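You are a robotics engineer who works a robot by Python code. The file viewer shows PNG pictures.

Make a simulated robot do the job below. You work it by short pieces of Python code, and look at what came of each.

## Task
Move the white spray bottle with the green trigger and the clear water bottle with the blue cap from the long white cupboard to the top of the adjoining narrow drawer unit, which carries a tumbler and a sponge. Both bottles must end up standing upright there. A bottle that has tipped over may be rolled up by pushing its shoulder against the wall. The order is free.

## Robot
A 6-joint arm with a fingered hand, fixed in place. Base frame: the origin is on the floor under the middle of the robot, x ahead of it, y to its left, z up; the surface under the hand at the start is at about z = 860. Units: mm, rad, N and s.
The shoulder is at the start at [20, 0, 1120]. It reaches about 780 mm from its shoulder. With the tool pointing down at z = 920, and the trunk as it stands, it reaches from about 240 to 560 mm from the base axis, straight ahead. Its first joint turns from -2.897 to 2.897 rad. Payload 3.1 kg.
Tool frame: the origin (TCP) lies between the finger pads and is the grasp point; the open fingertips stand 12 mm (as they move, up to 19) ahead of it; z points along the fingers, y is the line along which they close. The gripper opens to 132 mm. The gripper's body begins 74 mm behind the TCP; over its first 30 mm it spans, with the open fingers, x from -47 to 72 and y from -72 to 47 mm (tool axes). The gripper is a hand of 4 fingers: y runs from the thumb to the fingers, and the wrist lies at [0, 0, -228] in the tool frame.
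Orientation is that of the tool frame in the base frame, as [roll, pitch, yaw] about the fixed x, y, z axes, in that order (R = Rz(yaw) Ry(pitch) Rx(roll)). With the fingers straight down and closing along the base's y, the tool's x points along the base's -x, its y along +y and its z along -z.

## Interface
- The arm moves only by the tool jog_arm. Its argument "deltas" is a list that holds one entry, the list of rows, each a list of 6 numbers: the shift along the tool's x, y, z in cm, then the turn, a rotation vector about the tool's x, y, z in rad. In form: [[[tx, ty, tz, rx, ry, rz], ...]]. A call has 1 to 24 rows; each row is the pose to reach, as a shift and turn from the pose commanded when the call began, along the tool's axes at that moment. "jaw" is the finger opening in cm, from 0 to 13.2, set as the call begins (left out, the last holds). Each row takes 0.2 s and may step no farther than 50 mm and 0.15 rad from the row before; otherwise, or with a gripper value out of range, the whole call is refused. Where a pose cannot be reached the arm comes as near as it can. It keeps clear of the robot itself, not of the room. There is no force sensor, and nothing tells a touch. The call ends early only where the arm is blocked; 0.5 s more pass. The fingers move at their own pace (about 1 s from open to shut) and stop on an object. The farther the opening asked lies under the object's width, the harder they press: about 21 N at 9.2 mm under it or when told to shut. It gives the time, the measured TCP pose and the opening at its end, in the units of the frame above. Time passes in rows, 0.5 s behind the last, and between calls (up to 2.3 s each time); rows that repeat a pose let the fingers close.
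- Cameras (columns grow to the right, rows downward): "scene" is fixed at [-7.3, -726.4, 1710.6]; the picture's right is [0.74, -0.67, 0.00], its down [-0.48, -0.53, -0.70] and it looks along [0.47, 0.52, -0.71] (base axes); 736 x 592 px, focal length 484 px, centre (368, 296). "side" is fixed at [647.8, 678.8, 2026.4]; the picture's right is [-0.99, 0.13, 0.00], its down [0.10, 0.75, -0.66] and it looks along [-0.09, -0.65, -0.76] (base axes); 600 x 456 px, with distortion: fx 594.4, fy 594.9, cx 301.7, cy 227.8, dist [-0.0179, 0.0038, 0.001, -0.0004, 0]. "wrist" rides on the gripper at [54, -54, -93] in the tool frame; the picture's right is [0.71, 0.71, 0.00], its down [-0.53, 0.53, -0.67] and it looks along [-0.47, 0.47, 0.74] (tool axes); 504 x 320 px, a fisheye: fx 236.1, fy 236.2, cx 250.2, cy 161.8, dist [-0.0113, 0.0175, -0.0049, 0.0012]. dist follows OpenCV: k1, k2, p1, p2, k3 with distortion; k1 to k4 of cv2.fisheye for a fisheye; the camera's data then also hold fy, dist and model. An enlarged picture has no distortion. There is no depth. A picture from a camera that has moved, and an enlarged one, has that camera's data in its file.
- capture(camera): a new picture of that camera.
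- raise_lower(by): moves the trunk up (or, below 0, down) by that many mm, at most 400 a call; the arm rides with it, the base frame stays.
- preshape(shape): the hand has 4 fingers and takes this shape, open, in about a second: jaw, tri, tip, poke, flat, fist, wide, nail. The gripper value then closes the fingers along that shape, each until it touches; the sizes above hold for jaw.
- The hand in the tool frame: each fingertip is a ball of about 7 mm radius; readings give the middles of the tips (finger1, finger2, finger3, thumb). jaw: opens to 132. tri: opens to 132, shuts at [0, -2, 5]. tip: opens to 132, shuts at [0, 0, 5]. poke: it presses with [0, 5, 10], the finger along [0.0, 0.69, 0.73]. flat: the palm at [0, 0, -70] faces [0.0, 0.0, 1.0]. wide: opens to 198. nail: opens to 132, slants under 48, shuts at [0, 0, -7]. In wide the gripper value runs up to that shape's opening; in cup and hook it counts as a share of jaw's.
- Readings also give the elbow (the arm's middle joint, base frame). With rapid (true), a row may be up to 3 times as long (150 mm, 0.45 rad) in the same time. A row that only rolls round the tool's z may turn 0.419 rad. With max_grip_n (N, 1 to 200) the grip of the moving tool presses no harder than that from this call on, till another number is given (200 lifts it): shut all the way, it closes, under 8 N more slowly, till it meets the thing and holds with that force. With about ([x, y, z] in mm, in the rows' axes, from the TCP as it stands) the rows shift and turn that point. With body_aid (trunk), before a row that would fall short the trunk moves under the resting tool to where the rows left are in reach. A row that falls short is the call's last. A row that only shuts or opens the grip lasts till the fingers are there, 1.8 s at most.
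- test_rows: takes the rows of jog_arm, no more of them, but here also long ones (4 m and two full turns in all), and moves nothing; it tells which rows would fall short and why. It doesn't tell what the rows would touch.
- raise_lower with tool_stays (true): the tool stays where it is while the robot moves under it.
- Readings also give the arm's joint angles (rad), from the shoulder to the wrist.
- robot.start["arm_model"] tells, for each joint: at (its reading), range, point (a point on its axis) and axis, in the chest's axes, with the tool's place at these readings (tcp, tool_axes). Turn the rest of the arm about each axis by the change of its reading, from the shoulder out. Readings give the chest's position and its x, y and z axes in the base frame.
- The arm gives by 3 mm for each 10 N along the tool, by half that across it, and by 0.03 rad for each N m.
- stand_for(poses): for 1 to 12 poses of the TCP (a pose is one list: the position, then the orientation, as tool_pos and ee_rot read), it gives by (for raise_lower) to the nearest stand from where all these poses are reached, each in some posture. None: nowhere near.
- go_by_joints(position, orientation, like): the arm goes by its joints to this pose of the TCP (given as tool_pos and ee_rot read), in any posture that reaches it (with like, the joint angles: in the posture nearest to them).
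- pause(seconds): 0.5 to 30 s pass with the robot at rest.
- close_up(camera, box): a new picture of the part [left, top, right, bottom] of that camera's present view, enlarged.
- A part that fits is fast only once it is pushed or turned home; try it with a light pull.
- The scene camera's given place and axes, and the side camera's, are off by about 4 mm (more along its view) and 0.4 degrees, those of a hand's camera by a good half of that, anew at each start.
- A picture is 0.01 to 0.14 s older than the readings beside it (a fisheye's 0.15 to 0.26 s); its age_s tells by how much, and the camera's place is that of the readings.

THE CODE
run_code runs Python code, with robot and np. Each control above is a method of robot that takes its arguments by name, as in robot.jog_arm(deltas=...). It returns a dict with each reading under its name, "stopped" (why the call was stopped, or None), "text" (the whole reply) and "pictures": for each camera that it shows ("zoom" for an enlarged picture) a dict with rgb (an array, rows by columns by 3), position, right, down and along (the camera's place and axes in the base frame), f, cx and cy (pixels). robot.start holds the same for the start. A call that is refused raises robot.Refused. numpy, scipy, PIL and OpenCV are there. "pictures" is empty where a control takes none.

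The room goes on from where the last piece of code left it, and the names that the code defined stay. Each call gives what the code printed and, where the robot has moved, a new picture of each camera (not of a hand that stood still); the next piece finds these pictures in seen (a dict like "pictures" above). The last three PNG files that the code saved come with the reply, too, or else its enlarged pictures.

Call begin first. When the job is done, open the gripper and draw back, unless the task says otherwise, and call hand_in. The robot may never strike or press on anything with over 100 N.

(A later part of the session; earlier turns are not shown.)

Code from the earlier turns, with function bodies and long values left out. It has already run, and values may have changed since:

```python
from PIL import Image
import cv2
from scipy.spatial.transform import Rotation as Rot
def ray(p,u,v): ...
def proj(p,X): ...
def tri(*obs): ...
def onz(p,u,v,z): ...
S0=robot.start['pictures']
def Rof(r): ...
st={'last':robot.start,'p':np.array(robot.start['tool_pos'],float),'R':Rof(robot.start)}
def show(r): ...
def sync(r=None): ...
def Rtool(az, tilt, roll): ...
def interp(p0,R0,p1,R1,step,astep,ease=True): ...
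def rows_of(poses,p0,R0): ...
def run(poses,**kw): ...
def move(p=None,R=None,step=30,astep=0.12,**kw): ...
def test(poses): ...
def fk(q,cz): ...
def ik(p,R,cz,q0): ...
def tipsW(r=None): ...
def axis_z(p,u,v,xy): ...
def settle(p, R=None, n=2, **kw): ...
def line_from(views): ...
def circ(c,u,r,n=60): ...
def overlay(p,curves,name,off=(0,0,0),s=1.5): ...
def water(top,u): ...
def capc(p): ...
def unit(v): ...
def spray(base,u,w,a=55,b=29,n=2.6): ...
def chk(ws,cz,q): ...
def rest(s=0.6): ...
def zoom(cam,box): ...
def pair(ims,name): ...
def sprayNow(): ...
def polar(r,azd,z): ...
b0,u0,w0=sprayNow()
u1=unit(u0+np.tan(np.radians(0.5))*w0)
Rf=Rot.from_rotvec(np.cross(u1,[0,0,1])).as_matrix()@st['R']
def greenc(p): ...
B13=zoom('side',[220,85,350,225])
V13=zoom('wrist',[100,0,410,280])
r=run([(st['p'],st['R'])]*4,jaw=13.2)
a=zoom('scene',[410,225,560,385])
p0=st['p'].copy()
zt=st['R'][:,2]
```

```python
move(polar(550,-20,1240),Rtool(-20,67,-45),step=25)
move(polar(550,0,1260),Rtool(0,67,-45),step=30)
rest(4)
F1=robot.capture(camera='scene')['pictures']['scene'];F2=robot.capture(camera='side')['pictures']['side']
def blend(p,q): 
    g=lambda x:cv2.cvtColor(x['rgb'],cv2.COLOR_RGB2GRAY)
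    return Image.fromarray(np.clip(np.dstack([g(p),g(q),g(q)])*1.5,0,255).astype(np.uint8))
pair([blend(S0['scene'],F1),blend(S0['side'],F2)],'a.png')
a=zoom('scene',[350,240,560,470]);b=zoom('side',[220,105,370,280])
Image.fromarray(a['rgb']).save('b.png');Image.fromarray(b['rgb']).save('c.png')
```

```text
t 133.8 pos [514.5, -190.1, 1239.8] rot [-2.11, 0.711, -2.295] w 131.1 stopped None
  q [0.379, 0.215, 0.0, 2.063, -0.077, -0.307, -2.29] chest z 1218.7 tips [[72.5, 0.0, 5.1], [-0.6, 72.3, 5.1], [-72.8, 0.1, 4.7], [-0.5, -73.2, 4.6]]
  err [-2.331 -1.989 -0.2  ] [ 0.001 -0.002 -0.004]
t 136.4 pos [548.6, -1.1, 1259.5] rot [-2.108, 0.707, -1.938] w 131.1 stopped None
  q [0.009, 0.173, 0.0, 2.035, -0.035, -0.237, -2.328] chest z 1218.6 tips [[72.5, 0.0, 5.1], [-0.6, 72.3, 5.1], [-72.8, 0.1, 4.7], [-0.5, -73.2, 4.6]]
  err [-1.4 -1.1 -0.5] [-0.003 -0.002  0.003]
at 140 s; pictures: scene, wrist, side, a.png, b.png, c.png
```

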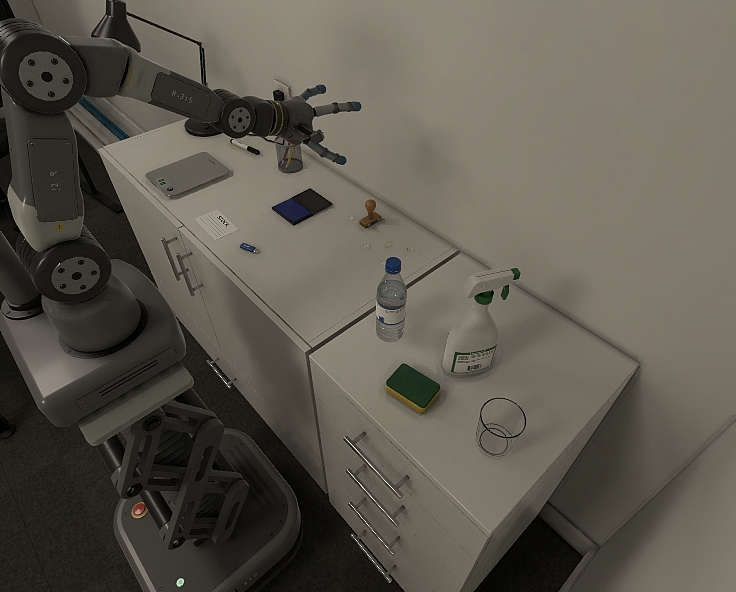

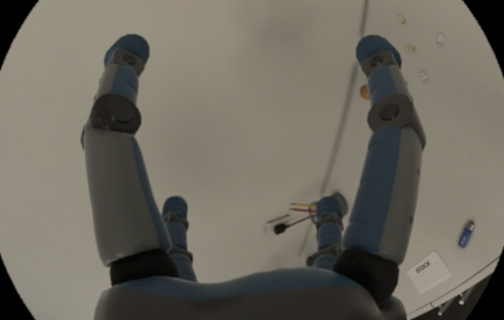

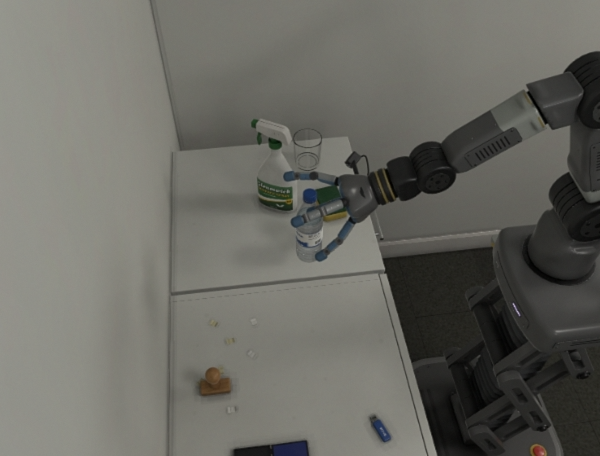

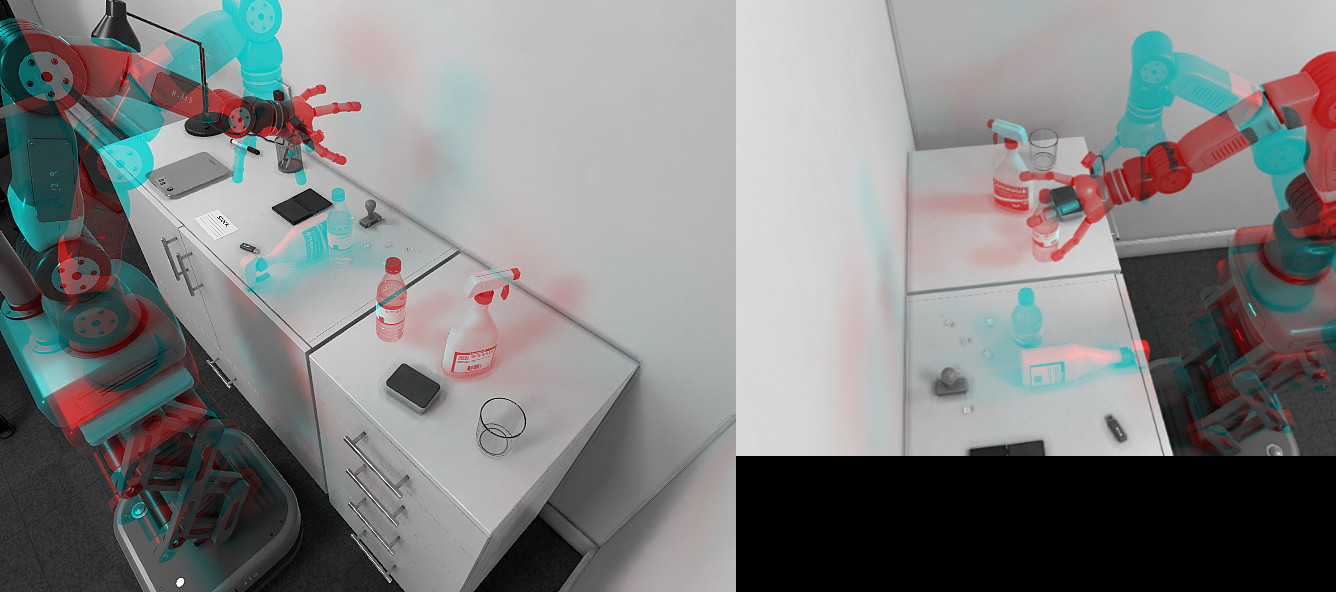

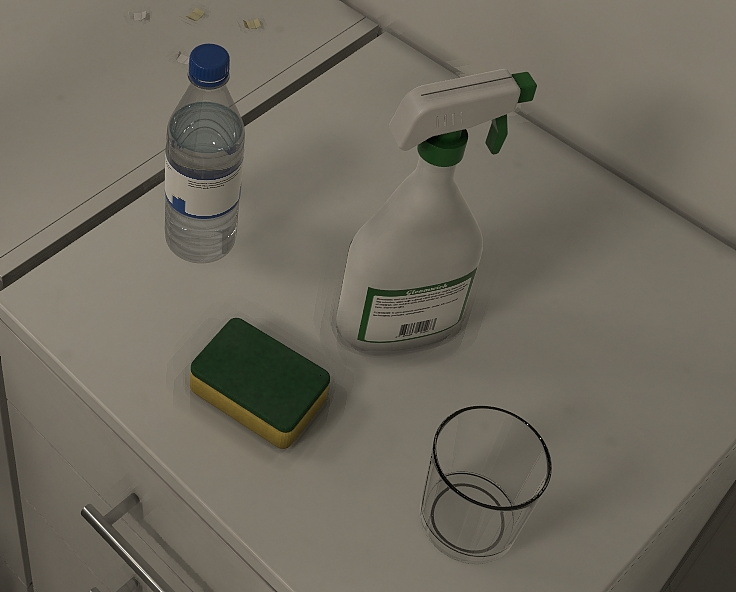

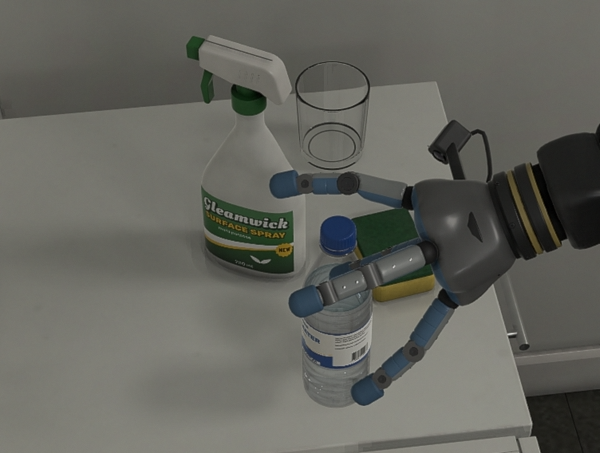

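Request:
hand_in()

```text
Handed in.
```

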